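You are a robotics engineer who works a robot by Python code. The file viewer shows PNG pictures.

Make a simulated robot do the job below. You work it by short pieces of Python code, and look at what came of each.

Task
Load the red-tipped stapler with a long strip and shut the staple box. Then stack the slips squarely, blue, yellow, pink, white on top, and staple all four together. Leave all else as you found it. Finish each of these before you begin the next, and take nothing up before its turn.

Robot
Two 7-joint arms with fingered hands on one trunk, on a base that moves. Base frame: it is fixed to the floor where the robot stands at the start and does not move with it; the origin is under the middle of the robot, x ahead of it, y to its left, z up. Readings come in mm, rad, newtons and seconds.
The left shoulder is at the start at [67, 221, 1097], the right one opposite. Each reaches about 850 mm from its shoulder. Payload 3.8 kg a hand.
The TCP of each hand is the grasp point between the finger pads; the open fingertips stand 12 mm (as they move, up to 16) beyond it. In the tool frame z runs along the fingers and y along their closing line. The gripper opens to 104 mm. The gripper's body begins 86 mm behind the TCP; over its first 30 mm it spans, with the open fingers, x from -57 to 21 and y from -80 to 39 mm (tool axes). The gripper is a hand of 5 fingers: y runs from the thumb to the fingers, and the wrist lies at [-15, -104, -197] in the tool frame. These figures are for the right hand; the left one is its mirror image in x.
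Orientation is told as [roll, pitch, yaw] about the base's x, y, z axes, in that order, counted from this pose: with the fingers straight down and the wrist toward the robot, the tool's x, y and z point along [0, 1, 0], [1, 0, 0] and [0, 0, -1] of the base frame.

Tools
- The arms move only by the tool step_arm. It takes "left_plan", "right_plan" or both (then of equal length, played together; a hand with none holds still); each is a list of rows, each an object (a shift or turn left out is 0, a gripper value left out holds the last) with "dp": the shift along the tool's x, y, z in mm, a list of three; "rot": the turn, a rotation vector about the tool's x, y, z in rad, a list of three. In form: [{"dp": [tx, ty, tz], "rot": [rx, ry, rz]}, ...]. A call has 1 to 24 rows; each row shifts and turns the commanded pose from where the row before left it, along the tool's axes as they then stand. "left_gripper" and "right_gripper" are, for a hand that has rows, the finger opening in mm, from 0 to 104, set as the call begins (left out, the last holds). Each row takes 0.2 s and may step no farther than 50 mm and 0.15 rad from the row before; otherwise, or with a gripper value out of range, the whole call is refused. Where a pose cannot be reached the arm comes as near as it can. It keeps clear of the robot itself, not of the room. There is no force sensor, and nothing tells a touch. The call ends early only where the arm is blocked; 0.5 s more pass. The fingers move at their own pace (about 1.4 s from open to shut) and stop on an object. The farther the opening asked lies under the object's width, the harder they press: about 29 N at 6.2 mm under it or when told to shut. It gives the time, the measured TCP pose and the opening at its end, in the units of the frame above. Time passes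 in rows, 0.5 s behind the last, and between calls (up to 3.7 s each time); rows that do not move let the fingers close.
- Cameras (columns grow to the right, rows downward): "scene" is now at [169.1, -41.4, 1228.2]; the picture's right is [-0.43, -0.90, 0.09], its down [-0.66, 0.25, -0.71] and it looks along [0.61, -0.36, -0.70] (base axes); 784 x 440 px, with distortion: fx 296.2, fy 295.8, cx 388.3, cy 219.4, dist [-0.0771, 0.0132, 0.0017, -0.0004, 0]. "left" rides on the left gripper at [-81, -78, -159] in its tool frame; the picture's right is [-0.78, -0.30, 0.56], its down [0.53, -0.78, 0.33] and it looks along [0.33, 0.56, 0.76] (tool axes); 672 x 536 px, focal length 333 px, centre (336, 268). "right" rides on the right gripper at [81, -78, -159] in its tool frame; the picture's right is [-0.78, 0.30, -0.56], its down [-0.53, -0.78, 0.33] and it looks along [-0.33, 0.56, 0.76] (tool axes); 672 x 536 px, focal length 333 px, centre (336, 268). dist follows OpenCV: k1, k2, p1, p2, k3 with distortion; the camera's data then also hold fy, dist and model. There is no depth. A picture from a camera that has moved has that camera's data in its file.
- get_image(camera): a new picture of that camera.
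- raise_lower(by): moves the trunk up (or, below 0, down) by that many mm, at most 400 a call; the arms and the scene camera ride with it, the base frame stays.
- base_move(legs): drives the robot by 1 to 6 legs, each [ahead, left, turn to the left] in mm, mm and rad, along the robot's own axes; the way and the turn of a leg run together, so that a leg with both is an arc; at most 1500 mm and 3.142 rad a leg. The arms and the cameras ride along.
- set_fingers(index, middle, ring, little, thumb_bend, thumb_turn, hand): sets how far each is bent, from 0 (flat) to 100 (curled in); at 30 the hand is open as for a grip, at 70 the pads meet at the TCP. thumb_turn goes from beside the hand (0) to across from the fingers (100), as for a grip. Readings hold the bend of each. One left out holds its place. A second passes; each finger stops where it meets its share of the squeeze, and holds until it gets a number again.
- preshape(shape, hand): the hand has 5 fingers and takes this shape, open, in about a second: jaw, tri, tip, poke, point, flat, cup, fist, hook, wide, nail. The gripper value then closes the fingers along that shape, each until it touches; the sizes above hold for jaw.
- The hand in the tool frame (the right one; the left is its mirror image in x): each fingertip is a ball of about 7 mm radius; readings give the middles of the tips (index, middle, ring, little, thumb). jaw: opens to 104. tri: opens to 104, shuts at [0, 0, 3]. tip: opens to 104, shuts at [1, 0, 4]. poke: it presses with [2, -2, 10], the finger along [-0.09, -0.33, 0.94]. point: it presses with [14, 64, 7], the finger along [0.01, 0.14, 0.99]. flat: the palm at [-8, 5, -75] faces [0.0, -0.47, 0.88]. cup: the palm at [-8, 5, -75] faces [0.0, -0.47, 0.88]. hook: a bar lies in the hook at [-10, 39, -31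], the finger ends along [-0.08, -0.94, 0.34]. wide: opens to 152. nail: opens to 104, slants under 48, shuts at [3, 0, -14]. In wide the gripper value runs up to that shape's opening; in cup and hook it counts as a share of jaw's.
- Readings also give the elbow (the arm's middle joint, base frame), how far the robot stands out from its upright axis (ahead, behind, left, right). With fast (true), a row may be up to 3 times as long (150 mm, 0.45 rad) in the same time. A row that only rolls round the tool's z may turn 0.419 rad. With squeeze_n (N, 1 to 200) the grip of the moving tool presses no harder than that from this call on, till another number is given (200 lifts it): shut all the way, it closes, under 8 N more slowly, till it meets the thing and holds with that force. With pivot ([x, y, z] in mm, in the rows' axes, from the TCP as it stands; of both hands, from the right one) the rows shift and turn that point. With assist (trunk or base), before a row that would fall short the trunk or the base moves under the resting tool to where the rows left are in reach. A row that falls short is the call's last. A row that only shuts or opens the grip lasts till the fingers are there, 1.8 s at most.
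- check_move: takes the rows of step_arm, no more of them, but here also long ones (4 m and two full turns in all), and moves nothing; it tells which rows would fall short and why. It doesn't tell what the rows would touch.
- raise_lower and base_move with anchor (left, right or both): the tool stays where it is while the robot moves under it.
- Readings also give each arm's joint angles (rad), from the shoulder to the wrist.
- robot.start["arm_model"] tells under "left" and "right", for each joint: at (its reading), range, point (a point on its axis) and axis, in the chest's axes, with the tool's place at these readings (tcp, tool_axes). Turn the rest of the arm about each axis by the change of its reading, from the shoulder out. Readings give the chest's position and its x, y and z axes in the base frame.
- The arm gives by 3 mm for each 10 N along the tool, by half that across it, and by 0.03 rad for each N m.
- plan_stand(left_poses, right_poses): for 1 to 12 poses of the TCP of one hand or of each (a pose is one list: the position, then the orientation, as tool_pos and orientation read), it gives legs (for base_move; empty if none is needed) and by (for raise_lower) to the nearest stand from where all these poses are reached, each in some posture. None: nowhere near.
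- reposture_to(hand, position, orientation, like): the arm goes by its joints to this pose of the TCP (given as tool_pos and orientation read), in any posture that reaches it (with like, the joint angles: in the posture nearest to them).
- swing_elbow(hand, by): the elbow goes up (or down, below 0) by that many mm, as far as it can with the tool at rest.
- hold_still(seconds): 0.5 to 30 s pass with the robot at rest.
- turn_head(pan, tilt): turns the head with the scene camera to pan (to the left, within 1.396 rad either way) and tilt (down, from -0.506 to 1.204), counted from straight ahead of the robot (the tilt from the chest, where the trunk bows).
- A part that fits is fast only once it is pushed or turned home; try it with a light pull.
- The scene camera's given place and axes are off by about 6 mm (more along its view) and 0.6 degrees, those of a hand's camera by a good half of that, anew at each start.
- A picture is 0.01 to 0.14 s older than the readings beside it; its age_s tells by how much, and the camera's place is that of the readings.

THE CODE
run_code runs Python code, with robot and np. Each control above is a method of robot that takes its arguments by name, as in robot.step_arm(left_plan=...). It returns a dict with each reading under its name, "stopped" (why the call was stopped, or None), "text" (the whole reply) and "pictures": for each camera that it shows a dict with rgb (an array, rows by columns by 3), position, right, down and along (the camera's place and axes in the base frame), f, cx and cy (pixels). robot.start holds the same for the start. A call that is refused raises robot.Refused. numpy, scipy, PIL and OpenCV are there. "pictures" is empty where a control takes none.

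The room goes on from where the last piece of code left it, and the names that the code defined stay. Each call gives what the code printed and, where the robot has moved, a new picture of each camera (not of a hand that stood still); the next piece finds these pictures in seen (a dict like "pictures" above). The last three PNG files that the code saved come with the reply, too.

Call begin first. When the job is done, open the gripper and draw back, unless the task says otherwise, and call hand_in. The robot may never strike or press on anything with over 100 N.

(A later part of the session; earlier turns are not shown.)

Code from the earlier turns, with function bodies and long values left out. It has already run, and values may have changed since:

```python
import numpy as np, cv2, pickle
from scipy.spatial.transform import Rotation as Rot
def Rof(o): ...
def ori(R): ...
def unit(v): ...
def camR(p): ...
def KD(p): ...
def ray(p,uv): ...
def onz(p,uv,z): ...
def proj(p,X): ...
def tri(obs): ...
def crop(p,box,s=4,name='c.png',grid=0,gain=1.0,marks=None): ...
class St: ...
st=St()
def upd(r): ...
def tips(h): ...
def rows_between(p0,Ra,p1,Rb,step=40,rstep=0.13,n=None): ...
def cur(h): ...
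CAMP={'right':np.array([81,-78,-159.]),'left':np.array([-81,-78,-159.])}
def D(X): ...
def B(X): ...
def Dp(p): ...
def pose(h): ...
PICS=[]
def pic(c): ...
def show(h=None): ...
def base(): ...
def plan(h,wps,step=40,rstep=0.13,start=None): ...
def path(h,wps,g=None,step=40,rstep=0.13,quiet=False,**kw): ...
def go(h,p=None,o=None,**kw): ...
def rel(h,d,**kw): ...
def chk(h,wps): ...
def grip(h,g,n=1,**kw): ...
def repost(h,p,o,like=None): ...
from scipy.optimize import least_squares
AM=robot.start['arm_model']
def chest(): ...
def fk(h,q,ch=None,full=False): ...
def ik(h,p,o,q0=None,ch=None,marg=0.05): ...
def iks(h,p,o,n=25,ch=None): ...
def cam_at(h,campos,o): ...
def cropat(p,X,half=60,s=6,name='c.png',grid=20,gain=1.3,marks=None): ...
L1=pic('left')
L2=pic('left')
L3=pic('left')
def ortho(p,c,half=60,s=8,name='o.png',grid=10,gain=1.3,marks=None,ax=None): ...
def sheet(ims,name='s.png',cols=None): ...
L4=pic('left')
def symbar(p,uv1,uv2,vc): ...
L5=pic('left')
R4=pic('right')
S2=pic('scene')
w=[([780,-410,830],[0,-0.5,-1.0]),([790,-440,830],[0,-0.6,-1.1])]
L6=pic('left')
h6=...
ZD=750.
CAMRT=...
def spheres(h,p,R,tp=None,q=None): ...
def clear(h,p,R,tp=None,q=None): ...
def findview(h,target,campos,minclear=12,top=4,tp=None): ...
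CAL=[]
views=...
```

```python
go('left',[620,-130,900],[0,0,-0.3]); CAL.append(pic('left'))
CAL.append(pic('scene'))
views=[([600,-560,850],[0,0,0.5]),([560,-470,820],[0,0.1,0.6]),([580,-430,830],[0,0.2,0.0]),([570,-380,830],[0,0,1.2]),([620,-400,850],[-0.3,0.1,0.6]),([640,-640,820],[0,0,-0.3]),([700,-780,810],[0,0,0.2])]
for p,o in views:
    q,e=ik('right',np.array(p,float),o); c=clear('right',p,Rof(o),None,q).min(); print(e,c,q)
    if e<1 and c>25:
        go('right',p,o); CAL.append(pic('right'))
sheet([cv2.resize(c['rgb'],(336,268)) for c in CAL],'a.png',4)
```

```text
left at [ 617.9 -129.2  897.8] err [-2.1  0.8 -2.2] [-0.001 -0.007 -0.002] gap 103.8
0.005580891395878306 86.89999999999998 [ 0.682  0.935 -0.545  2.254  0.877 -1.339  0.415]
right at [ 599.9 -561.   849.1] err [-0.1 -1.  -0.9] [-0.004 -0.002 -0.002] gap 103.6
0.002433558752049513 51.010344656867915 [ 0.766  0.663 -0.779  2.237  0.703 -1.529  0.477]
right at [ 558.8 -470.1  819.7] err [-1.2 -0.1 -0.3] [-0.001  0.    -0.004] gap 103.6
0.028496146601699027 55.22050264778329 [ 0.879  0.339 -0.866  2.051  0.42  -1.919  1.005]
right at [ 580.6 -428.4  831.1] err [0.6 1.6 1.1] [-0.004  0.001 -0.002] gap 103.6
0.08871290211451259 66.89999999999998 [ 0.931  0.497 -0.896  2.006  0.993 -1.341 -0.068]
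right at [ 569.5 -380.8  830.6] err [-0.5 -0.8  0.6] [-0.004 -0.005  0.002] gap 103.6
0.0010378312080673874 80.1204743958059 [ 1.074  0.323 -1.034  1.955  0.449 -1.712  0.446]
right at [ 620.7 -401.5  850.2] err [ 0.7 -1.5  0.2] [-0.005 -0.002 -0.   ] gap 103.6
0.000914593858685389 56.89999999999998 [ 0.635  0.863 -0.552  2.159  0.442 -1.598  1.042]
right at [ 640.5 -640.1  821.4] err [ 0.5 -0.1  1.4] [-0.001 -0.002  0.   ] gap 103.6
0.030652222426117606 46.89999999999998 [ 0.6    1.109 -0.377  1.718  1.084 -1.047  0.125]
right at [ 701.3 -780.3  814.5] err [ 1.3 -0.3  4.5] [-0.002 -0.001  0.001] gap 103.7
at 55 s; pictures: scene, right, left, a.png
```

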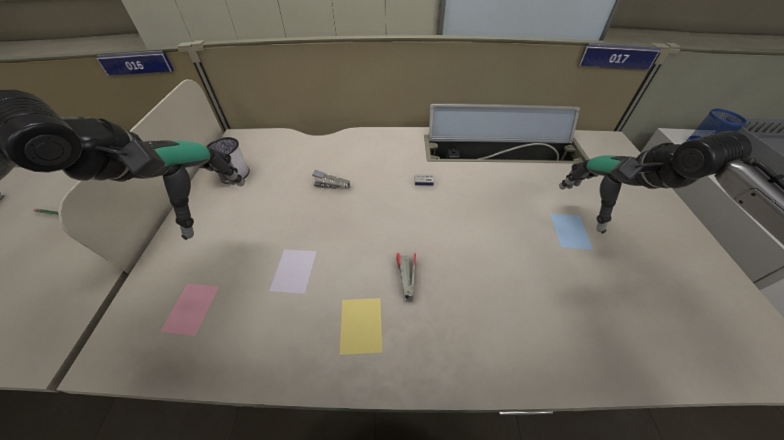

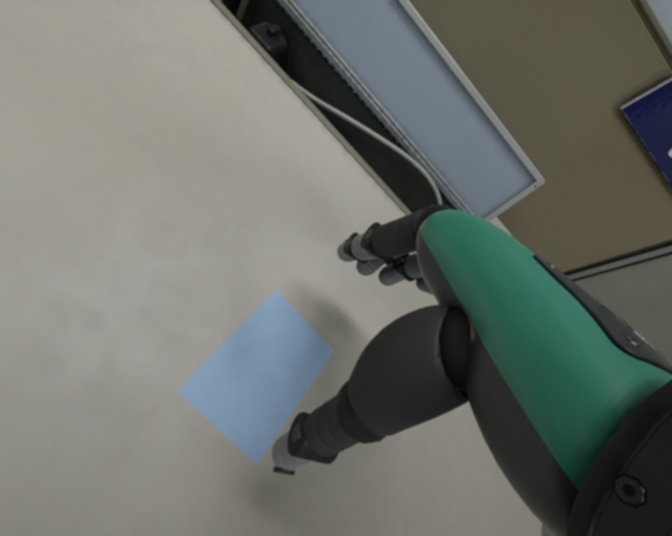

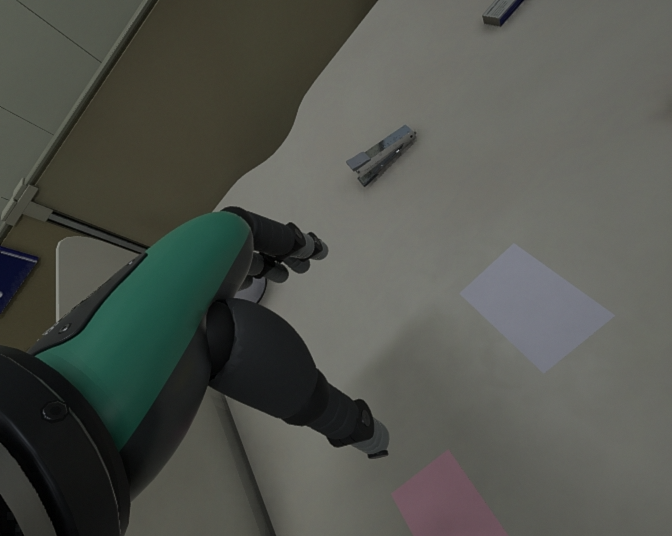

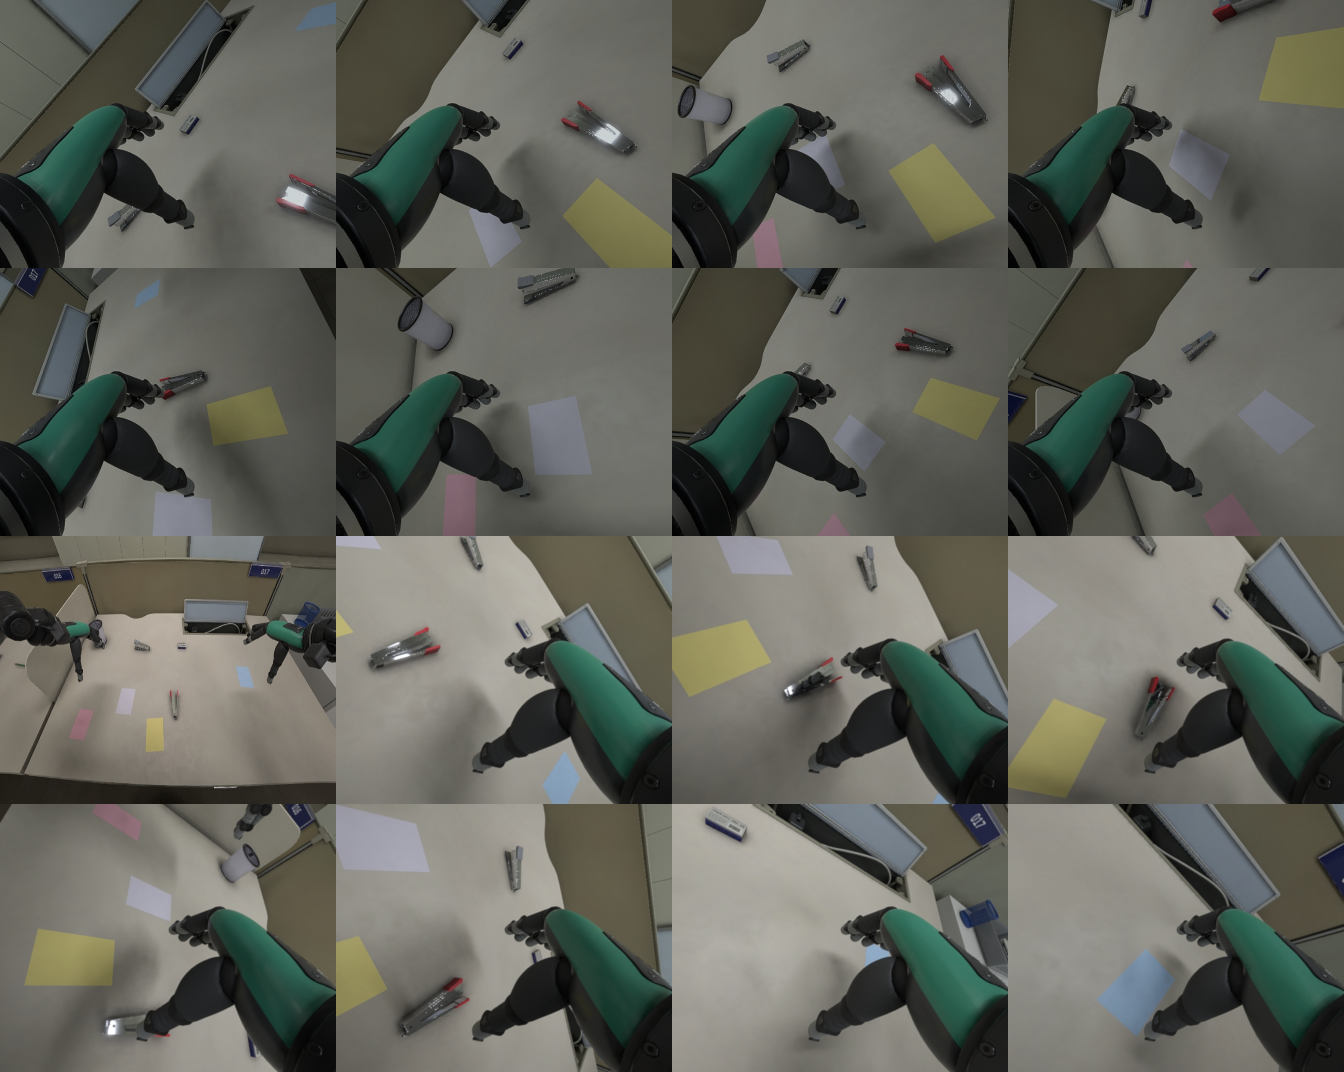

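```python
h7=r'''
from scipy.ndimage import map_coordinates, gaussian_filter1d
def chroma(p):
    if 'ch' not in p:
        f=p['rgb'].astype(np.float32)+4; p['ch']=np.log(f)
    return p['ch']
def edgepts(p,A,Bp,ctr,win=8,n=24,thr=0.02,t0=.08,t1=.92):
    """points on the edge A-B (3d) in the picture; uses colour change"""
    L=chroma(p);H,W=L.shape[:2];out=[]
    ts=np.linspace(t0,t1,n);X=A+np.outer(ts,Bp-A)
    if (((X-p['position'])@camR(p))[:,2]<20).any(): return np.zeros((0,2))
    Xc=(X-p['position'])@camR(p)
    U=proj(p,X);t=unit(U[-1]-U[0]);nn=np.array([-t[1],t[0]])
    if (proj(p,ctr)[0]-U[n//2])@nn>0: nn=-nn
    s=np.arange(-win-3,win+3.01,0.25)
    for u,xc in zip(U,Xc):
        if abs(xc[0]/xc[2])>1.6: continue
        P=u+np.outer(s,nn)
        if P.min()<2 or P[:,0].max()>W-3 or P[:,1].max()>H-3: continue
        v=np.mean([np.stack([map_coordinates(p['rgb'][...,c].astype(np.float32) if False else L[...,c],[P[:,1]+k*t[1],P[:,0]+k*t[0]],order=1) for c in range(3)],1) for k in (-1,0,1)],0)
        if v.mean(1).min()<np.log(62): continue
        v=np.exp(v); g=gaussian_filter1d(v,3,axis=0,order=1)*4/v.mean()
        m=np.linalg.norm(g,axis=1); m[:12]=0; m[-12:]=0; i=m.argmax()
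        if m[i]<thr or i<=12 or i>=len(s)-13: continue
        d=(m[i-1]-m[i+1])/(2*(m[i-1]-2*m[i]+m[i+1]))
        out.append(u+nn*(s[i]+d*.25))
    out=np.array(out).reshape(-1,2)
    if len(out)<6: return np.zeros((0,2))
    best=None
    for i in range(len(out)):
        for j in range(i+3,len(out),2):
            t=unit(out[j]-out[i]);d=np.abs((out-out[i])@[-t[1],t[0]]);k=d<0.6
            if best is None or k.sum()>best.sum(): best=k
    return out[best] if best.sum()>=6 else np.zeros((0,2))
def rectc(x,z):
    u,v,a,l,w=x; e1=np.array([np.cos(a),np.sin(a),0]);e2=np.array([-np.sin(a),np.cos(a),0]);c=np.array([u,v,z])
    return np.array([c+e1*l/2*s+e2*w/2*t for s,t in((1,1),(1,-1),(-1,-1),(-1,1))])
def onz_many(p,U,z):
    K,Dd=KD(p); n=cv2.undistortPointsIter(np.array(U,float)[:,None,:],K,Dd,None,None,(3,30,1e-9))[:,0]
    d=np.c_[n,np.ones(len(n))]@camR(p).T; o=p['position']; return o+d*((z-o[2])/d[:,2])[:,None]
def corr(p,x):
    q=dict(p);R=camR(p);q['position']=p['position']+R@x[:3];R2=R@Rot.from_rotvec(x[3:6]).as_matrix()
    q['right'],q['down'],q['along']=R2.T; return q
'''
exec(h7); open('h7.py','w').write(h7)
S3=CAL[8]
quads={'yellow':[(342,299),(380.5,298),(382.5,352),(340,354)],'white':[(284,250),(316.5,251),(305.5,293),(270,291)],'pink':[(187,284),(218.5,286),(195.5,335),(162,332)],'blue':[(551,213),(578.5,214),(593,248),(562,247)]}
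SL={}
for k,q in quads.items():
    C=onz_many(S3,q,754); c=C.mean(0); e=(C[0]+C[1]-C[2]-C[3])/2; w=(C[0]+C[3]-C[1]-C[2])/2
    SL[k]=np.array([c[0],c[1],np.arctan2(e[1],e[0]),np.linalg.norm(e),np.linalg.norm(w)]); print(k,SL[k])
VIEWS=CAL+[L5,L6,R4,S2]
CX={c:np.zeros(6) for c in('left','right','scene')}; zd=754.
names=list(SL)
for it,win in enumerate((16,6,3)):
    obs=[]
    for vi,p in enumerate(VIEWS):
        pc=corr(p,CX[p['cam']]); pc['ch']=chroma(p)
        for k in names:
            C=rectc(SL[k],zd)
            for e in range(4):
                U=edgepts(pc,C[e],C[(e+1)%4],C.mean(0),win if p['cam']!='scene' else min(win,6))
                if len(U): obs.append((vi,k,e,U[np.linspace(0,len(U)-1,4).astype(int)]))
    def res(x):
        cx={c:x[6*i:6*i+6] for i,c in enumerate(('left','right','scene'))}; z=x[18]; sl={k:rectc(x[19+5*i:24+5*i],z) for i,k in enumerate(names)}
        pcs=[corr(p,cx[p['cam']]) for p in VIEWS]; r=[]
        for vi,k,e,U in obs:
            X=onz_many(pcs[vi],U,z); A,Bp=sl[k][e],sl[k][(e+1)%4]; t=unit(Bp-A); n=np.array([-t[1],t[0],0])
            r.append((X-A)@n*250/np.linalg.norm(A-pcs[vi]['position']))
        return np.r_[np.concatenate(r),x[:18]/np.tile([4,4,4,.008,.008,.008],3)*0.5]
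    x0=np.r_[CX['left'],CX['right'],CX['scene'],zd,np.concatenate([SL[k] for k in names])]
    s=least_squares(res,x0,loss='soft_l1',f_scale=0.5,x_scale='jac',max_nfev=15)
    x=s.x; CX={c:x[6*i:6*i+6] for i,c in enumerate(('left','right','scene'))}; zd=x[18]; SL={k:x[19+5*i:24+5*i] for i,k in enumerate(names)}
    print(len(obs),'med',np.median(np.abs(s.fun)),'rms',s.fun.std(),zd,CX,SL)
```

```text
yellow [ 492.054 -365.37     0.067   91.009   65.415]
white [ 592.089 -234.311   -0.048   89.248   64.254]
pink [512.511 -69.385  -0.049  89.651  60.866]
blue [ 694.266 -792.307   -0.102   93.227   64.054]
115 med 0.18104449147857082 rms 0.8194223242671614 750.4570372910931 {'left': array([ 0.843, -1.429, -1.747, -0.003,  0.014,  0.001]), 'right': array([ 0.899, -1.787,  8.038, -0.006,  0.005,  0.006]), 'scene': array([-0.359,  1.447,  1.853, -0.005, -0.008,  0.006])} {'yellow': array([ 489.872, -359.135,    0.06 ,   91.074,   65.399]), 'white': array([ 591.401, -226.428,   -0.058,   91.008,   64.717]), 'pink': array([512.103, -59.464,  -0.078,  90.656,  64.387]), 'blue': array([ 686.539, -781.034,   -0.087,   91.348,   65.446])}
141 med 0.2133685007159547 rms 0.5038008181194725 750.3607408299488 {'left': array([ 0.816, -1.968, -2.179, -0.005,  0.013,  0.001]), 'right': array([ 1.191, -0.966,  8.336, -0.002,  0.003,  0.006]), 'scene': array([ 2.214,  1.821,  1.199, -0.004, -0.013,  0.007])} {'yellow': array([ 489.655, -359.341,    0.063,   91.553,   65.328]), 'white': array([ 591.389, -226.131,   -0.059,   91.258,   64.882]), 'pink': array([511.663, -58.316,  -0.076,  91.204,  65.205]), 'blue': array([ 687.013, -780.245,   -0.093,   91.226,   64.968])}
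143 med 0.21838238933504933 rms 0.471611540210445 750.3055659134274 {'left': array([ 0.698, -1.816, -2.136, -0.005,  0.014,  0.001]), 'right': array([ 1.163, -1.031,  8.398, -0.003,  0.003,  0.006]), 'scene': array([ 2.109,  2.022,  1.299, -0.004, -0.013,  0.007])} {'yellow': array([ 489.653, -359.328,    0.063,   91.574,   65.344]), 'white': array([ 591.386, -226.111,   -0.058,   91.205,   64.883]), 'pink': array([511.601, -58.42 ,  -0.075,  91.15 ,  65.158]), 'blue': array([ 687.06 , -780.223,   -0.092,   91.225,   64.892])}
at 55 s; pictures: none, as the robot has not moved
```

```python
for p in CAL:
    if p['cam']!='scene':
        P,R=p['poses'][p['cam']]; print(p['cam'],R.T@(p['position']-P),Rot.from_matrix(CAMRT[p['cam']].T@R.T@camR(p)).as_rotvec())
def res2(x):
    cx={c:x[6*i:6*i+6] for i,c in enumerate(('left','right','scene'))}; z=x[18]; sl={k:rectc(x[19+5*i:24+5*i],z) for i,k in enumerate(names)}
    pcs=[corr(p,cx[p['cam']]) for p in VIEWS]; r=[]
    for p in pcs:
        j=('left','right','scene').index(p['cam']); p['f']=p['f']*(1+x[39+j])
        if 'fy' in p: p['fy']=p['fy']*(1+x[39+j])
    for vi,k,e,U in obs:
        X=onz_many(pcs[vi],U,z); A,Bp=sl[k][e],sl[k][(e+1)%4]; t=unit(Bp-A); n=np.array([-t[1],t[0],0])
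        r.append((X-A)@n*250/np.linalg.norm(A-pcs[vi]['position']))
    return np.r_[np.concatenate(r),x[:18]/np.tile([4,4,4,.008,.008,.008],3)*0.5]
s2=least_squares(res2,np.r_[x,0,0,0],loss='soft_l1',f_scale=0.5,x_scale='jac',max_nfev=15)
print(s2.fun.std(),s2.x[:19],s2.x[39:])
out=[]
for p in (CAL[5],CAL[-1]):
    h=p['cam']; pc=corr(p,CX[h]); T=p['tips'][h]
    out.append(crop(p,(260,210,410,490),3.5,None,0,1.8,marks=proj(pc,T)))
sheet(out,'a.png')
```

```text
left [ -80.244  -76.242 -159.31 ] [-0.    -0.001 -0.001]
left [ -80.91   -79.348 -156.381] [-0.002  0.     0.   ]
left [ -81.73   -78.96  -159.466] [-0.002 -0.001 -0.001]
left [ -80.089  -78.478 -159.16 ] [ 0.    -0.001 -0.001]
left [ -79.521  -79.946 -159.76 ] [ 0.001  0.    -0.002]
left [ -81.548  -79.181 -158.07 ] [-0.    -0.    -0.002]
left [ -80.441  -77.168 -158.119] [0.    0.001 0.   ]
left [ -78.715  -79.64  -160.24 ] [-0.001  0.003  0.001]
right [  80.668  -78.49  -160.624] [ 0.001 -0.003  0.003]
right [  80.721  -79.181 -159.61 ] [-0.001  0.    -0.   ]
right [  79.534  -77.183 -158.188] [-0.002 -0.002  0.   ]
right [  81.554  -77.151 -159.238] [-0.    -0.002  0.002]
right [  80.442  -78.7   -159.642] [-0.001 -0.001  0.002]
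right [  80.424  -77.69  -159.356] [-0.002 -0.     0.002]
right [  81.019  -78.369 -157.841] [0.001 0.001 0.001]
0.46879294129862076 [  0.674  -1.851  -1.729  -0.005   0.014   0.001   1.05   -1.057   7.632  -0.002   0.004   0.006   1.741   1.805  -0.842  -0.004  -0.012   0.006 750.296] [-0.001  0.003  0.004]
at 55 s; pictures: a.png
```

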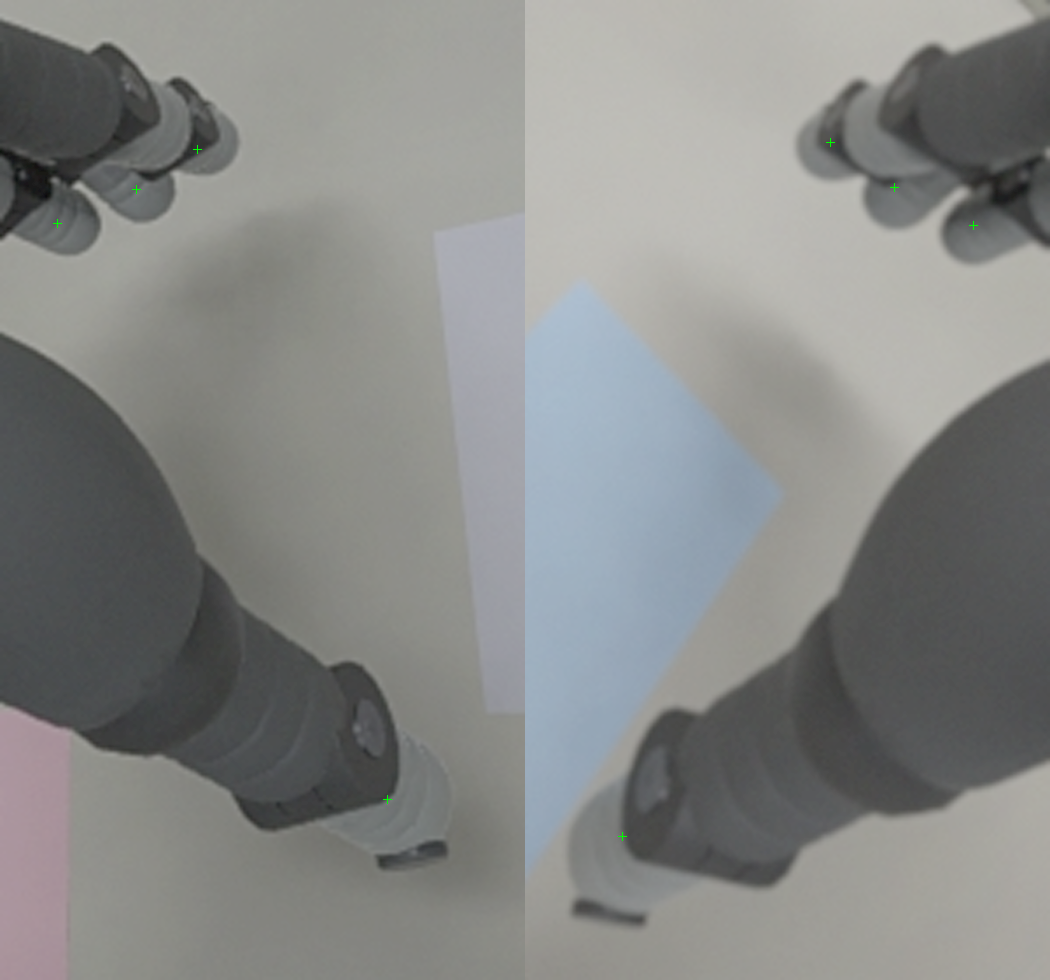

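```python
def fromtool(p):
    if p['cam']=='scene': return p
    q=dict(p);P,R=p['poses'][p['cam']];q['position']=P+R@CPm[p['cam']];R2=R@CRm[p['cam']];q['right'],q['down'],q['along']=R2.T;return q
CPm={};CRm={}
for h in('left','right'):
    L=[p for p in PICS if p['cam']==h]
    CPm[h]=np.mean([p['poses'][h][1].T@(p['position']-p['poses'][h][0]) for p in L],0)
    CRm[h]=Rot.from_matrix([p['poses'][h][1].T@camR(p) for p in L]).mean().as_matrix()
print(CPm)
V0=VIEWS; VIEWS=[fromtool(p) for p in V0]
s3=least_squares(res,x,loss='soft_l1',f_scale=0.5,x_scale='jac',max_nfev=15); print(np.median(np.abs(s3.fun)),s3.fun.std()); VIEWS=V0
# per view offsets
for vi,p in enumerate(VIEWS):
    r=[s.fun[4*i:4*i+4] for i,o in enumerate(obs) if o[0]==vi]
    if r: print(p['cam'],len(r),np.std(r).round(2),end='; ')
for i in range(4):
    r=robot.hold_still(seconds=0.5); st.r=r; p=pic('right'); print(pose('right')[0],p['position'],st.r['right_joint angles'],st.r['right_fingertips'][0],st.r['chest position'])
```

```text
{'left': array([ -80.235,  -78.742, -158.588]), 'right': array([  80.88 ,  -78.099, -159.233])}
0.16968959105967782 0.4826702597699759
left 3 0.26; left 5 0.25; left 10 0.41; left 7 0.19; left 11 0.53; left 7 0.68; left 10 0.43; left 7 1.1; scene 16 0.08; right 7 0.38; right 8 0.62; right 7 0.61; right 12 0.31; right 5 0.36; right 1 0.12; right 4 0.2; left 4 0.7; right 3 0.17; scene 16 0.08; [ 701.184 -780.182  814.1  ] [ 608.152 -716.     971.8  ] [0.59, 1.08, -0.335, 1.717, 1.063, -1.082, 0.112] [5.5, 58.5, 3.6] [269.2, -349.8, 1106.1]
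[ 701.184 -780.182  814.   ] [ 608.277 -715.933  971.7  ] [0.59, 1.08, -0.335, 1.717, 1.063, -1.082, 0.112] [5.5, 58.5, 3.6] [269.2, -349.9, 1106.1]
[ 701.184 -780.182  814.   ] [ 608.574 -716.335  973.1  ] [0.59, 1.08, -0.335, 1.717, 1.063, -1.082, 0.112] [5.5, 58.5, 3.6] [269.2, -349.9, 1106.1]
[ 701.184 -780.182  814.   ] [ 608.574 -716.335  973.1  ] [0.59, 1.08, -0.335, 1.717, 1.063, -1.082, 0.112] [5.5, 58.5, 3.6] [269.2, -349.9, 1106.1]
at 57 s; pictures: scene
```

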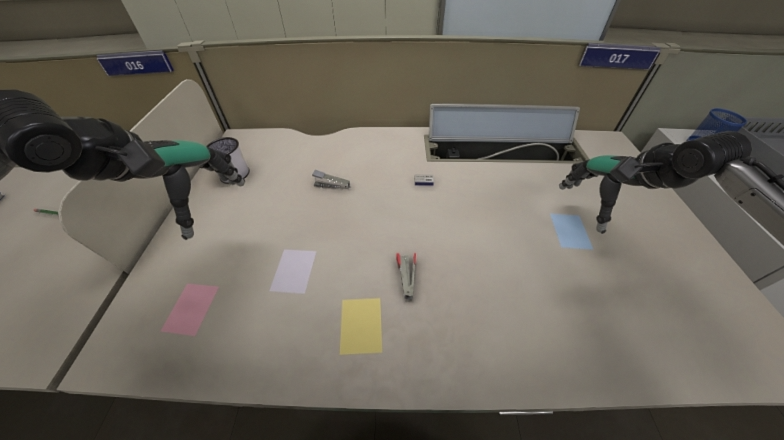

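```python
h8=r'''
def avgcam(p):
    if p['cam']=='scene': return dict(p)
    h=p['cam'];q=dict(p);P,R=p['poses'][h]
    q['position']=(P+R@CPm[h]+p['position'])/2
    q['right'],q['down'],q['along']=Rot.from_matrix([R@CRm[h],camR(p)]).mean().as_matrix().T
    return q
def fix(p):
    if p.get('fixed'): return p
    a=avgcam(p); q=corr(a,CX[p['cam']]); q['fixed']=True
    if p['cam']!='scene':
        h=p['cam']; R=camR(a)@CRm[h].T; q['tcp']=(a['position']-R@CPm[h],R)
    return q
def pic(c):
    r=robot.get_image(camera=c); p=Dp(r['pictures'][c]); p['cam']=c; p['id']=len(PICS)
    if 'left_tool_pos' in r: st.r=r
    p['poses']={h:pose(h) for h in ('left','right')}; p['tips']={h:tips(h) for h in ('left','right')}
    p['ft']={h:np.array(st.r[h+'_fingertips']) for h in ('left','right')}
    p=fix(p); PICS.append(p); return p
'''
exec(h8); open('h8.py','w').write(h8)
VIEWS=[avgcam(p) for p in V0]
s=least_squares(res,x,loss='soft_l1',f_scale=0.5,x_scale='jac',max_nfev=20); x=s.x
CX={c:x[6*i:6*i+6] for i,c in enumerate(('left','right','scene'))}; ZD=float(x[18]); SL={k:x[19+5*i:24+5*i] for i,k in enumerate(names)}
print(np.median(np.abs(s.fun)),s.fun.std(),ZD,CX,SL); SL0={k:v.copy() for k,v in SL.items()}
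CAL=[fix(p) for p in CAL]; L1,L2,L3,L4,L5,L6=[fix(p) for p in(L1,L2,L3,L4,L5,L6)]
print('box corners')
print(tri([(L6,(380,384)),(L4,(437.8,273.4))]),tri([(L6,(397.5,340)),(L4,(491.3,235.8))]),tri([(L6,(349.5,376.5)),(L4,(415.7,245))]),tri([(L6,(389.8,331.2)),(L4,(486.3,227.2))]),tri([(L6,(372.7,375.5)),(L4,(431.3,266.5))]))
sheet([ortho(L4,[840,-478,762],38,8,None),ortho(L6,[840,-478,762],38,8,None)],'a.png')
sheet([ortho(L3,[588,-432,766],(35,58),9,None),ortho(CAL[2],[588,-432,766],(35,58),9,None)],'b.png')
```

```text
0.1307710988287713 0.3708848203132386 749.9250588784267 {'left': array([ 0.794, -1.043, -2.052, -0.004,  0.013, -0.002]), 'right': array([ 1.05 , -1.501,  8.652, -0.001,  0.003,  0.003]), 'scene': array([ 1.015,  2.296,  1.605, -0.004, -0.012,  0.005])} {'yellow': array([ 489.74 , -358.773,    0.065,   91.673,   65.413]), 'white': array([ 591.148, -225.384,   -0.056,   91.228,   64.964]), 'pink': array([510.914, -58.287,  -0.075,  91.006,  64.801]), 'blue': array([ 688.047, -779.91 ,   -0.089,   91.401,   65.228])}
box corners
(array([ 825.297, -460.695,  749.433]), [0.1, 0.1]) (array([ 825.051, -504.574,  748.752]), [0.3, 0.3]) (array([ 849.727, -460.729,  760.659]), [0.4, 0.4]) (array([ 824.543, -504.232,  760.533]), [0.1, 0.1]) (array([ 824.74 , -460.544,  760.334]), [0.4, 0.4])
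at 57 s; pictures: a.png, b.png
```

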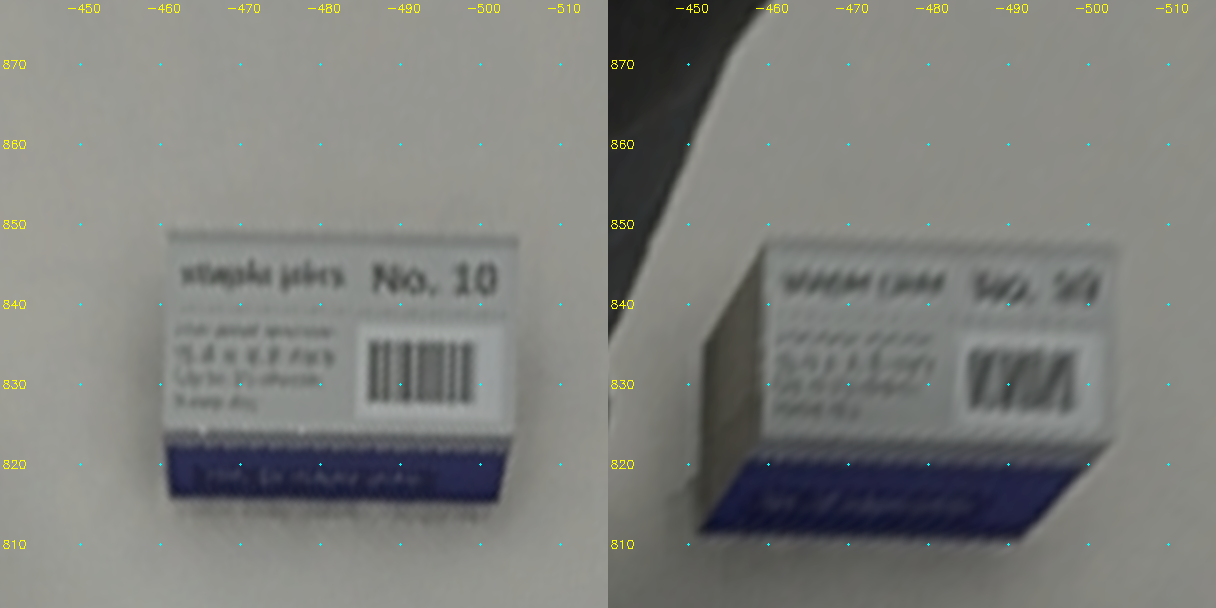

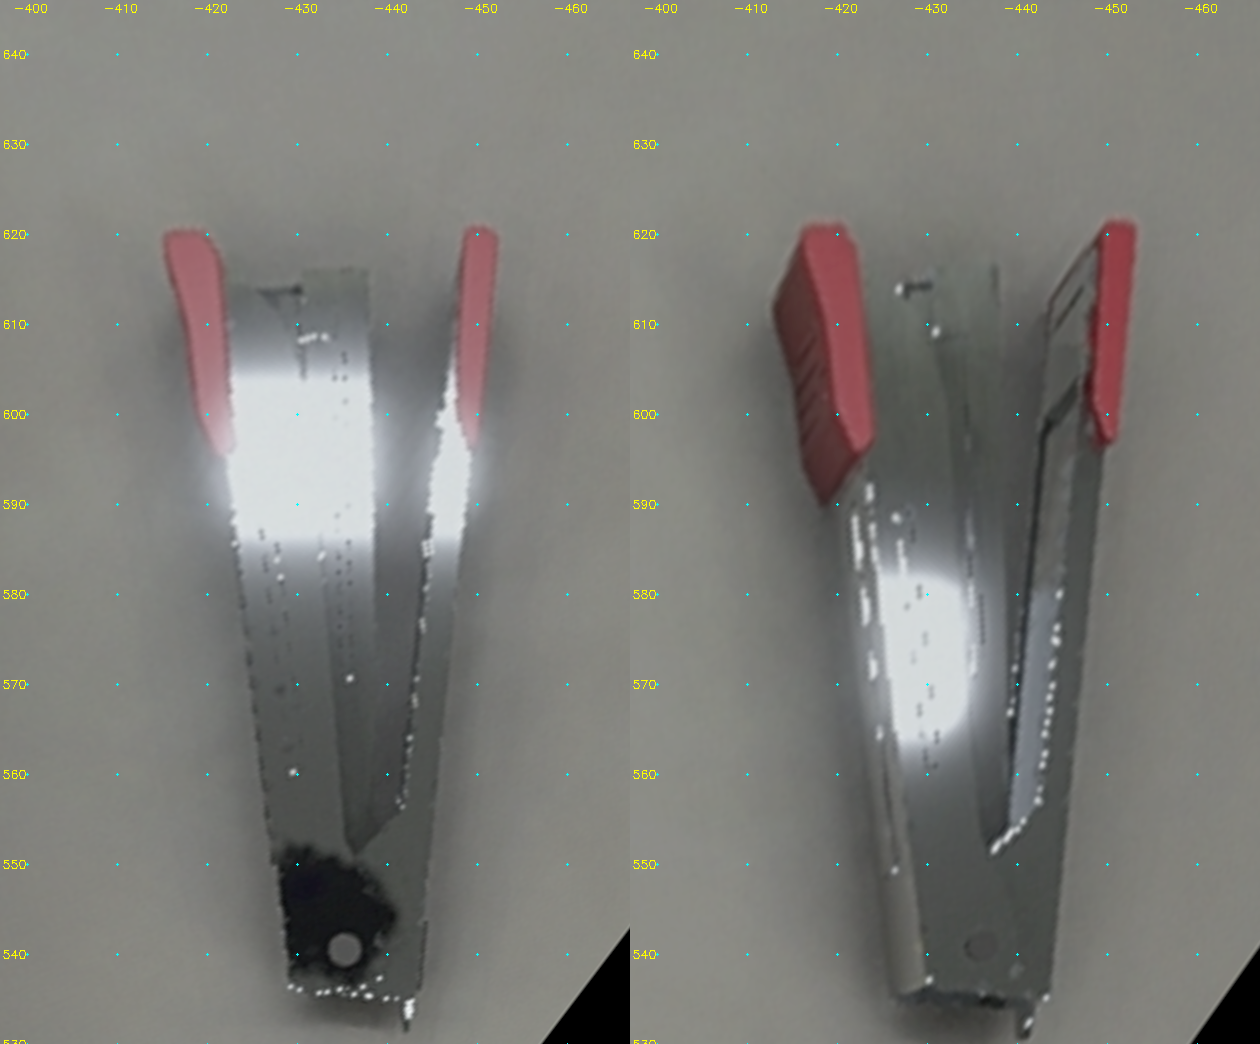

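```python
go('right',[620,-520,880],[0,0,0.2])
SH={}
for shp in ('tip','tri','nail'):
    r=upd(robot.preshape(shape=shp,hand='right')); print(shp,r['right_finger_gap'],r['right_bend'],r['right_fingertips'])
    for g in (60,40,30,20,10,0):
        r=upd(robot.step_arm(right_plan=[{'dp':[0,0,0],'rot':[0,0,0]}],right_gripper=g))
        SH[shp,g]=np.array(r['right_fingertips']); print(' ',g,r['right_finger_gap'],r['right_bend'],r['right_fingertips'])
print(st.r['time'])
```

```text
right at [ 617.6 -521.1  882.1] err [-2.4 -1.1  2.1] [-0.004 -0.003 -0.003] gap 103.7
tip 97.8 [31.0, 90.0, 93.0, 93.0, 33.0, 97.0] [[-0.2, 58.9, 2.3], [-9.4, -3.2, -43.6], [-24.8, -8.0, -50.9], [-37.2, -9.3, -56.9], [0.4, -58.6, 1.9]]
  60 57.6 [47.0, 93.0, 95.0, 96.0, 48.0, 100.0] [[0.3, 36.4, 3.6], [-8.4, -4.1, -46.6], [-24.9, -7.1, -55.4], [-35.9, -8.4, -61.7], [0.0, -38.4, 3.1]]
  40 39.9 [55.0, 93.0, 95.0, 96.0, 55.0, 100.0] [[0.6, 25.4, 3.9], [-8.4, -4.1, -46.6], [-24.9, -7.1, -55.4], [-35.9, -8.4, -61.7], [-1.0, -28.0, 3.2]]
  30 25.5 [59.0, 93.0, 95.0, 96.0, 62.0, 100.0] [[0.7, 20.1, 4.3], [-9.2, -3.9, -47.8], [-24.8, -6.7, -55.7], [-36.9, -8.2, -62.4], [-0.5, -21.6, 2.6]]
  20 19.3 [63.0, 93.0, 95.0, 96.0, 64.0, 100.0] [[0.6, 16.7, 3.8], [-9.2, -3.7, -46.8], [-24.8, -6.5, -55.4], [-36.6, -8.4, -61.9], [0.2, -14.8, 2.9]]
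  10 10.7 [70.0, 94.0, 96.0, 97.0, 67.0, 100.0] [[1.9, 8.7, 3.0], [-9.1, -3.3, -47.8], [-24.4, -6.7, -56.2], [-36.6, -8.4, -61.9], [0.6, -7.9, 1.5]]
  0 0.1 [70.0, 95.0, 97.0, 98.0, 70.0, 100.0] [[2.1, 4.0, 3.9], [-9.4, -3.6, -49.2], [-24.7, -7.2, -57.0], [-36.1, -8.5, -64.8], [-0.7, -4.7, 2.2]]
tri 96.4 [33.0, 33.0, 96.0, 96.0, 33.0, 98.0] [[7.7, 55.3, 4.2], [-8.2, 54.7, 4.2], [-24.1, -7.0, -57.1], [-36.5, -7.6, -62.0], [0.3, -51.0, 4.2]]
  60 58.1 [47.0, 47.0, 95.0, 96.0, 48.0, 100.0] [[9.0, 36.6, 4.6], [-9.4, 37.2, 4.1], [-24.9, -6.8, -55.0], [-36.9, -7.8, -62.2], [1.1, -37.1, 3.0]]
  40 40.2 [55.0, 55.0, 95.0, 96.0, 54.0, 100.0] [[9.0, 27.1, 3.8], [-9.1, 27.0, 4.7], [-24.9, -6.8, -55.0], [-35.9, -8.3, -61.4], [-0.1, -26.9, 1.9]]
  30 27.3 [59.0, 59.0, 95.0, 96.0, 60.0, 100.0] [[8.9, 21.2, 4.1], [-9.0, 20.7, 3.7], [-24.9, -6.8, -55.0], [-35.9, -8.3, -61.4], [0.0, -19.9, 3.4]]
  20 17.5 [63.0, 63.0, 95.0, 97.0, 64.0, 100.0] [[9.0, 16.5, 3.9], [-9.0, 15.6, 2.5], [-24.9, -7.4, -55.4], [-35.9, -8.3, -61.4], [-0.3, -14.6, 3.2]]
  10 9.7 [66.0, 66.0, 95.0, 96.0, 66.0, 100.0] [[8.8, 11.0, 3.8], [-9.1, 11.7, 3.9], [-25.1, -6.2, -54.3], [-35.9, -8.3, -61.4], [-1.0, -12.4, 2.6]]
  0 0.0 [70.0, 72.0, 96.0, 98.0, 70.0, 100.0] [[8.3, 2.8, 3.8], [-9.1, 1.7, 1.6], [-24.4, -7.1, -57.6], [-35.7, -8.2, -64.3], [-1.2, -1.2, 2.1]]
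nail 95.8 [33.0, 92.0, 96.0, 97.0, 32.0, 98.0] [[3.4, 54.3, 4.2], [-9.3, -6.6, -46.0], [-24.6, -7.3, -55.9], [-36.0, -8.6, -62.7], [-1.2, -55.3, 2.9]]
  60 60.0 [51.0, 93.0, 95.0, 96.0, 38.0, 100.0] [[0.4, 36.6, -6.0], [-9.1, -3.1, -47.3], [-25.6, -8.4, -55.2], [-36.1, -7.4, -62.7], [0.4, -38.8, -6.1]]
  40 40.4 [65.0, 93.0, 95.0, 96.0, 43.0, 100.0] [[1.1, 26.9, -14.1], [-9.3, -3.9, -47.0], [-24.8, -7.4, -54.9], [-36.1, -7.4, -62.7], [0.7, -25.9, -14.7]]
  30 29.3 [70.0, 93.0, 95.0, 96.0, 50.0, 100.0] [[2.1, 22.3, -13.6], [-9.3, -3.9, -47.0], [-24.8, -7.4, -54.9], [-36.8, -7.8, -62.0], [2.0, -23.7, -15.5]]
  20 19.1 [72.0, 93.0, 95.0, 96.0, 50.0, 100.0] [[2.8, 16.9, -14.1], [-9.3, -3.9, -47.0], [-25.6, -7.2, -56.0], [-35.9, -8.0, -61.8], [2.2, -16.5, -15.0]]
  10 9.3 [74.0, 93.0, 95.0, 96.0, 50.0, 100.0] [[3.0, 11.7, -14.0], [-9.3, -3.9, -47.0], [-25.6, -7.2, -56.0], [-36.5, -8.1, -61.7], [3.5, -13.0, -15.0]]
  0 0.2 [77.0, 94.0, 96.0, 97.0, 51.0, 100.0] [[4.6, 2.7, -13.7], [-7.5, -4.2, -48.4], [-25.3, -7.6, -57.1], [-36.0, -7.8, -63.3], [1.6, -5.7, -15.1]]
82.7
at 83 s; pictures: scene, right
```

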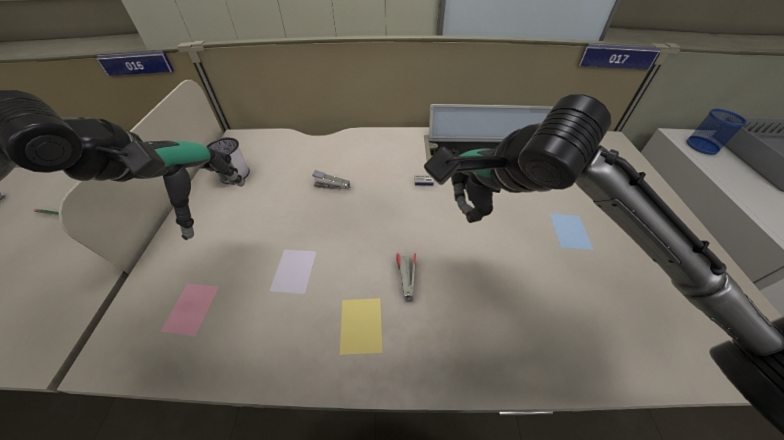

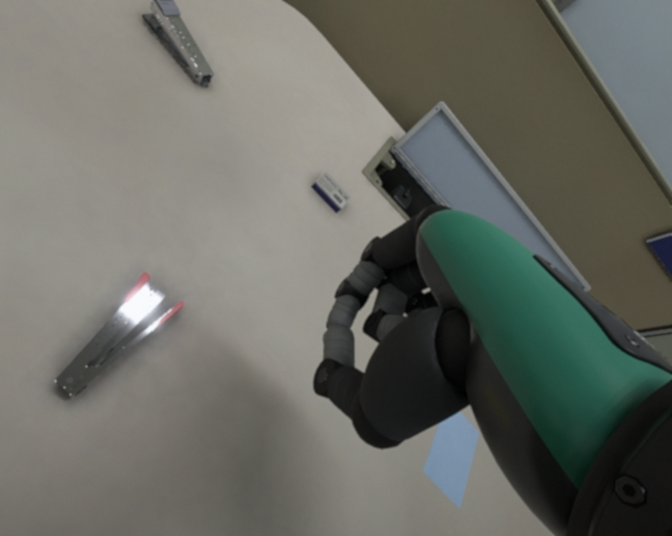

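```python
h9=r'''
def other(h): return 'left' if h=='right' else 'right'
def handgap(h,p,R,q=None,tp=None,oth=None):
    o=other(h); A=spheres(h,np.array(p,float),R,tp,q)
    Bs=spheres(o,*pose(o),None,st.r[o+'_joint angles']) if oth is None else oth
    return float((np.linalg.norm(A[:,None,:3]-Bs[None,:,:3],axis=2)-A[:,3,None]-Bs[None,:,3]).min())
def findview(h,target,campos,minclear=12,top=4,tp=None,mingap=15,maxang=2.0):
    target=np.array(target,float);campos=np.array(campos,float);d=unit(target-campos);out=[];ch=chest()
    Rc=pose(h)[1]; o=other(h); oth=spheres(o,*pose(o),None,st.r[o+'_joint angles'])
    px=[(520,420),(560,270),(450,300),(480,130),(340,100),(590,440),(580,120)]
    for uv in px:
        if h=='right': uv=(672-uv[0],uv[1])
        t=CAMRT[h]@unit([(uv[0]-336)/333.4,(uv[1]-268)/333.4,1])
        Ra=Rot.align_vectors([d],[t])[0].as_matrix()
        for a in np.arange(0,6.28,0.2):
            R=Rot.from_rotvec(d*a).as_matrix()@Ra; p=campos-R@CAMP[h]
            if clear(h,p,R,tp).min()<minclear or handgap(h,p,R,None,tp,oth)<mingap: continue
            if np.linalg.norm(Rot.from_matrix(R@Rc.T).as_rotvec())>maxang: continue
            q,e=ik(h,p,R,None,ch,0.1)
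            if e>1: continue
            c=clear(h,p,R,tp,q).min(); g=handgap(h,p,R,q,tp,oth)
            if c<minclear or g<mingap: continue
            out.append((round(float(np.linalg.norm(q-st.r[h+'_joint angles'])),2),p.round(1),ori(R).round(3),uv,round(float(c)),round(g),q.round(2)))
    out.sort(key=lambda x:x[0]); return out[:top]
def sim(h,wps,tp=None):
    """follow the path in the model: worst ik error, desk clearance, gap to the other hand"""
    rows,_=plan(h,wps,20,0.1); p,R=cur(h); q=np.array(st.r[h+'_joint angles'],float); ch=chest(); E=0;C=1e9;G=1e9
    o=other(h); oth=spheres(o,*pose(o),None,st.r[o+'_joint angles'])
    for r in rows:
        p=p+R@r['dp'];R=R@Rot.from_rotvec(r['rot']).as_matrix(); q,e=ik(h,p,R,q,ch,0.03)
        E=max(E,e);C=min(C,clear(h,p,R,tp,q).min());G=min(G,handgap(h,p,R,q,tp,oth))
    return round(E,1),round(float(C),1),round(G,1),q.round(2)
def safe(h,wps,minc=8,ming=8,**kw):
    E,C,G,q=sim(h,wps)
    if E>1.5 or C<minc or G<ming:
        print('NOT MOVED',h,'ikerr',E,'clear',C,'gap',G,q); return False
    return path(h,wps,**kw)
'''
exec(h9); open('h9.py','w').write(h9)
upd(robot.preshape(shape='nail',hand='left')); grip('left',0); grip('right',12)
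T=tips('right')[[0,4]].mean(0); print(T)
vs=findview('left',T,T+[-25,105,0]); 
for v in vs: print(v)
```

```text
left gap 0.1 bend [76.0, 93.0, 95.0, 96.0, 52.0, 100.0] pos [ 618.4 -128.5  898.9]
right gap 12.2 bend [73.0, 93.0, 95.0, 96.0, 50.0, 100.0] pos [ 617.9 -521.1  881.9]
[ 617.453 -518.141  896.344]
(1.76, array([ 698.5, -526.4,  778.6]), array([-0.853, -0.432, -0.375]), (580, 120), 20, 67, array([ 0.77,  0.31, -0.89,  1.38,  1.57, -0.38, -0.21]))
(1.93, array([ 675.2, -550.1,  785.4]), array([-0.877, -0.469, -0.572]), (480, 130), 24, 58, array([ 0.75,  0.18, -0.76,  1.27,  1.74, -0.65, -0.53]))
(2.0, array([ 719.7, -521.3,  796.2]), array([-0.716, -0.592, -0.443]), (580, 120), 32, 67, array([ 0.86,  0.35, -0.98,  1.37,  1.78, -0.28, -0.5 ]))
(2.03, array([ 592.9, -572.1,  783.9]), array([-1.08 , -0.336, -0.87 ]), (340, 100), 13, 39, array([ 0.77,  0.07, -0.72,  1.11,  1.82, -1.08, -0.53]))
at 89 s; pictures: scene, right, left
```

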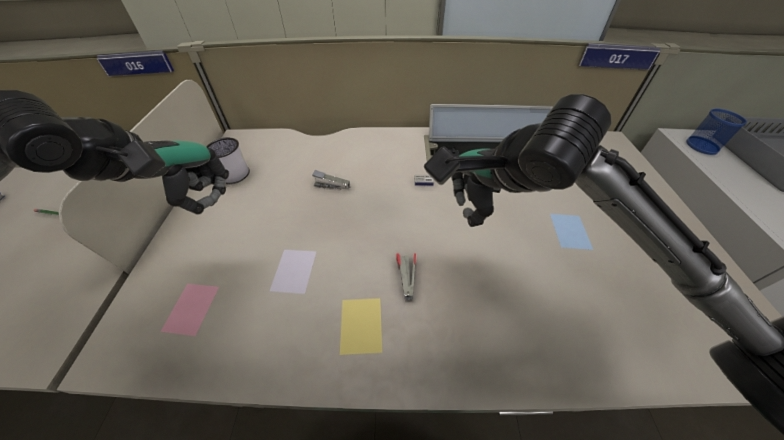

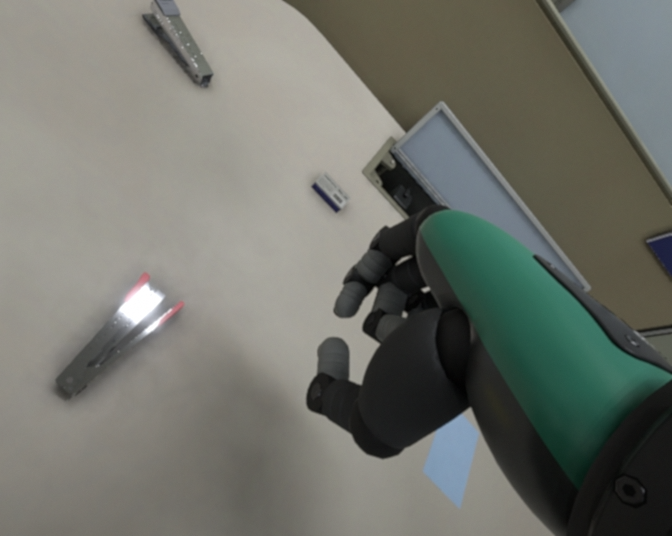

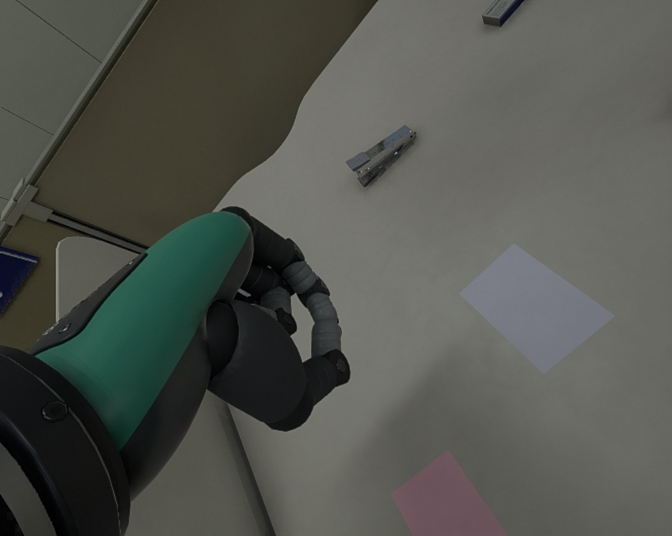

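```python
safe('right',[([620,-480,870],[1.2,0,0.3])]); show('right')
T=tips('right')[[0,4]].mean(0); print(T)
o=[0,0,-0.3]; p=cam_at('left',T+[-15,15,110],o); print(p)
safe('left',[([660,-300,860],o),(p,o)]); show('left')
A=pic('left'); P,R=pose('right')
ortho(A,T,(45,35),11,'a.png',5,1.8,marks=tips('right')[[0,4]],ax=(R[:,1],-R[:,2]))
print(st.r['right_fingertips'])
```

```text
right at [ 620.8 -481.1  870.1] err [ 0.8 -1.1  0.1] [ 0.002 -0.006  0.001] gap 12.2
right [ 620.8 -481.1  870.1] [ 1.2   -0.006  0.301] gap 12.2 nail q [ 0.35  0.52 -0.17  1.86  1.58 -1.06  0.34] elb [ 267. -774.  851.]
[ 624.662 -492.901  878.133]
[ 708.115 -423.57   829.133]
left at [ 708.4 -423.2  830.3] err [0.2 0.3 1.2] [-0.004 -0.002 -0.002] gap 0.1
left [ 708.4 -423.2  830.3] [-0.003 -0.003 -0.302] gap 0.1 nail q [ 1.08  0.3  -0.94  1.66  0.5  -1.42  0.66] elb [ 427. -128.  927.]
[[2.4, 13.9, -13.2], [-8.6, -4.3, -47.0], [-24.3, -7.0, -56.2], [-35.8, -8.4, -61.4], [3.6, -13.5, -15.7]]
at 96 s; pictures: scene, right, left, a.png
```

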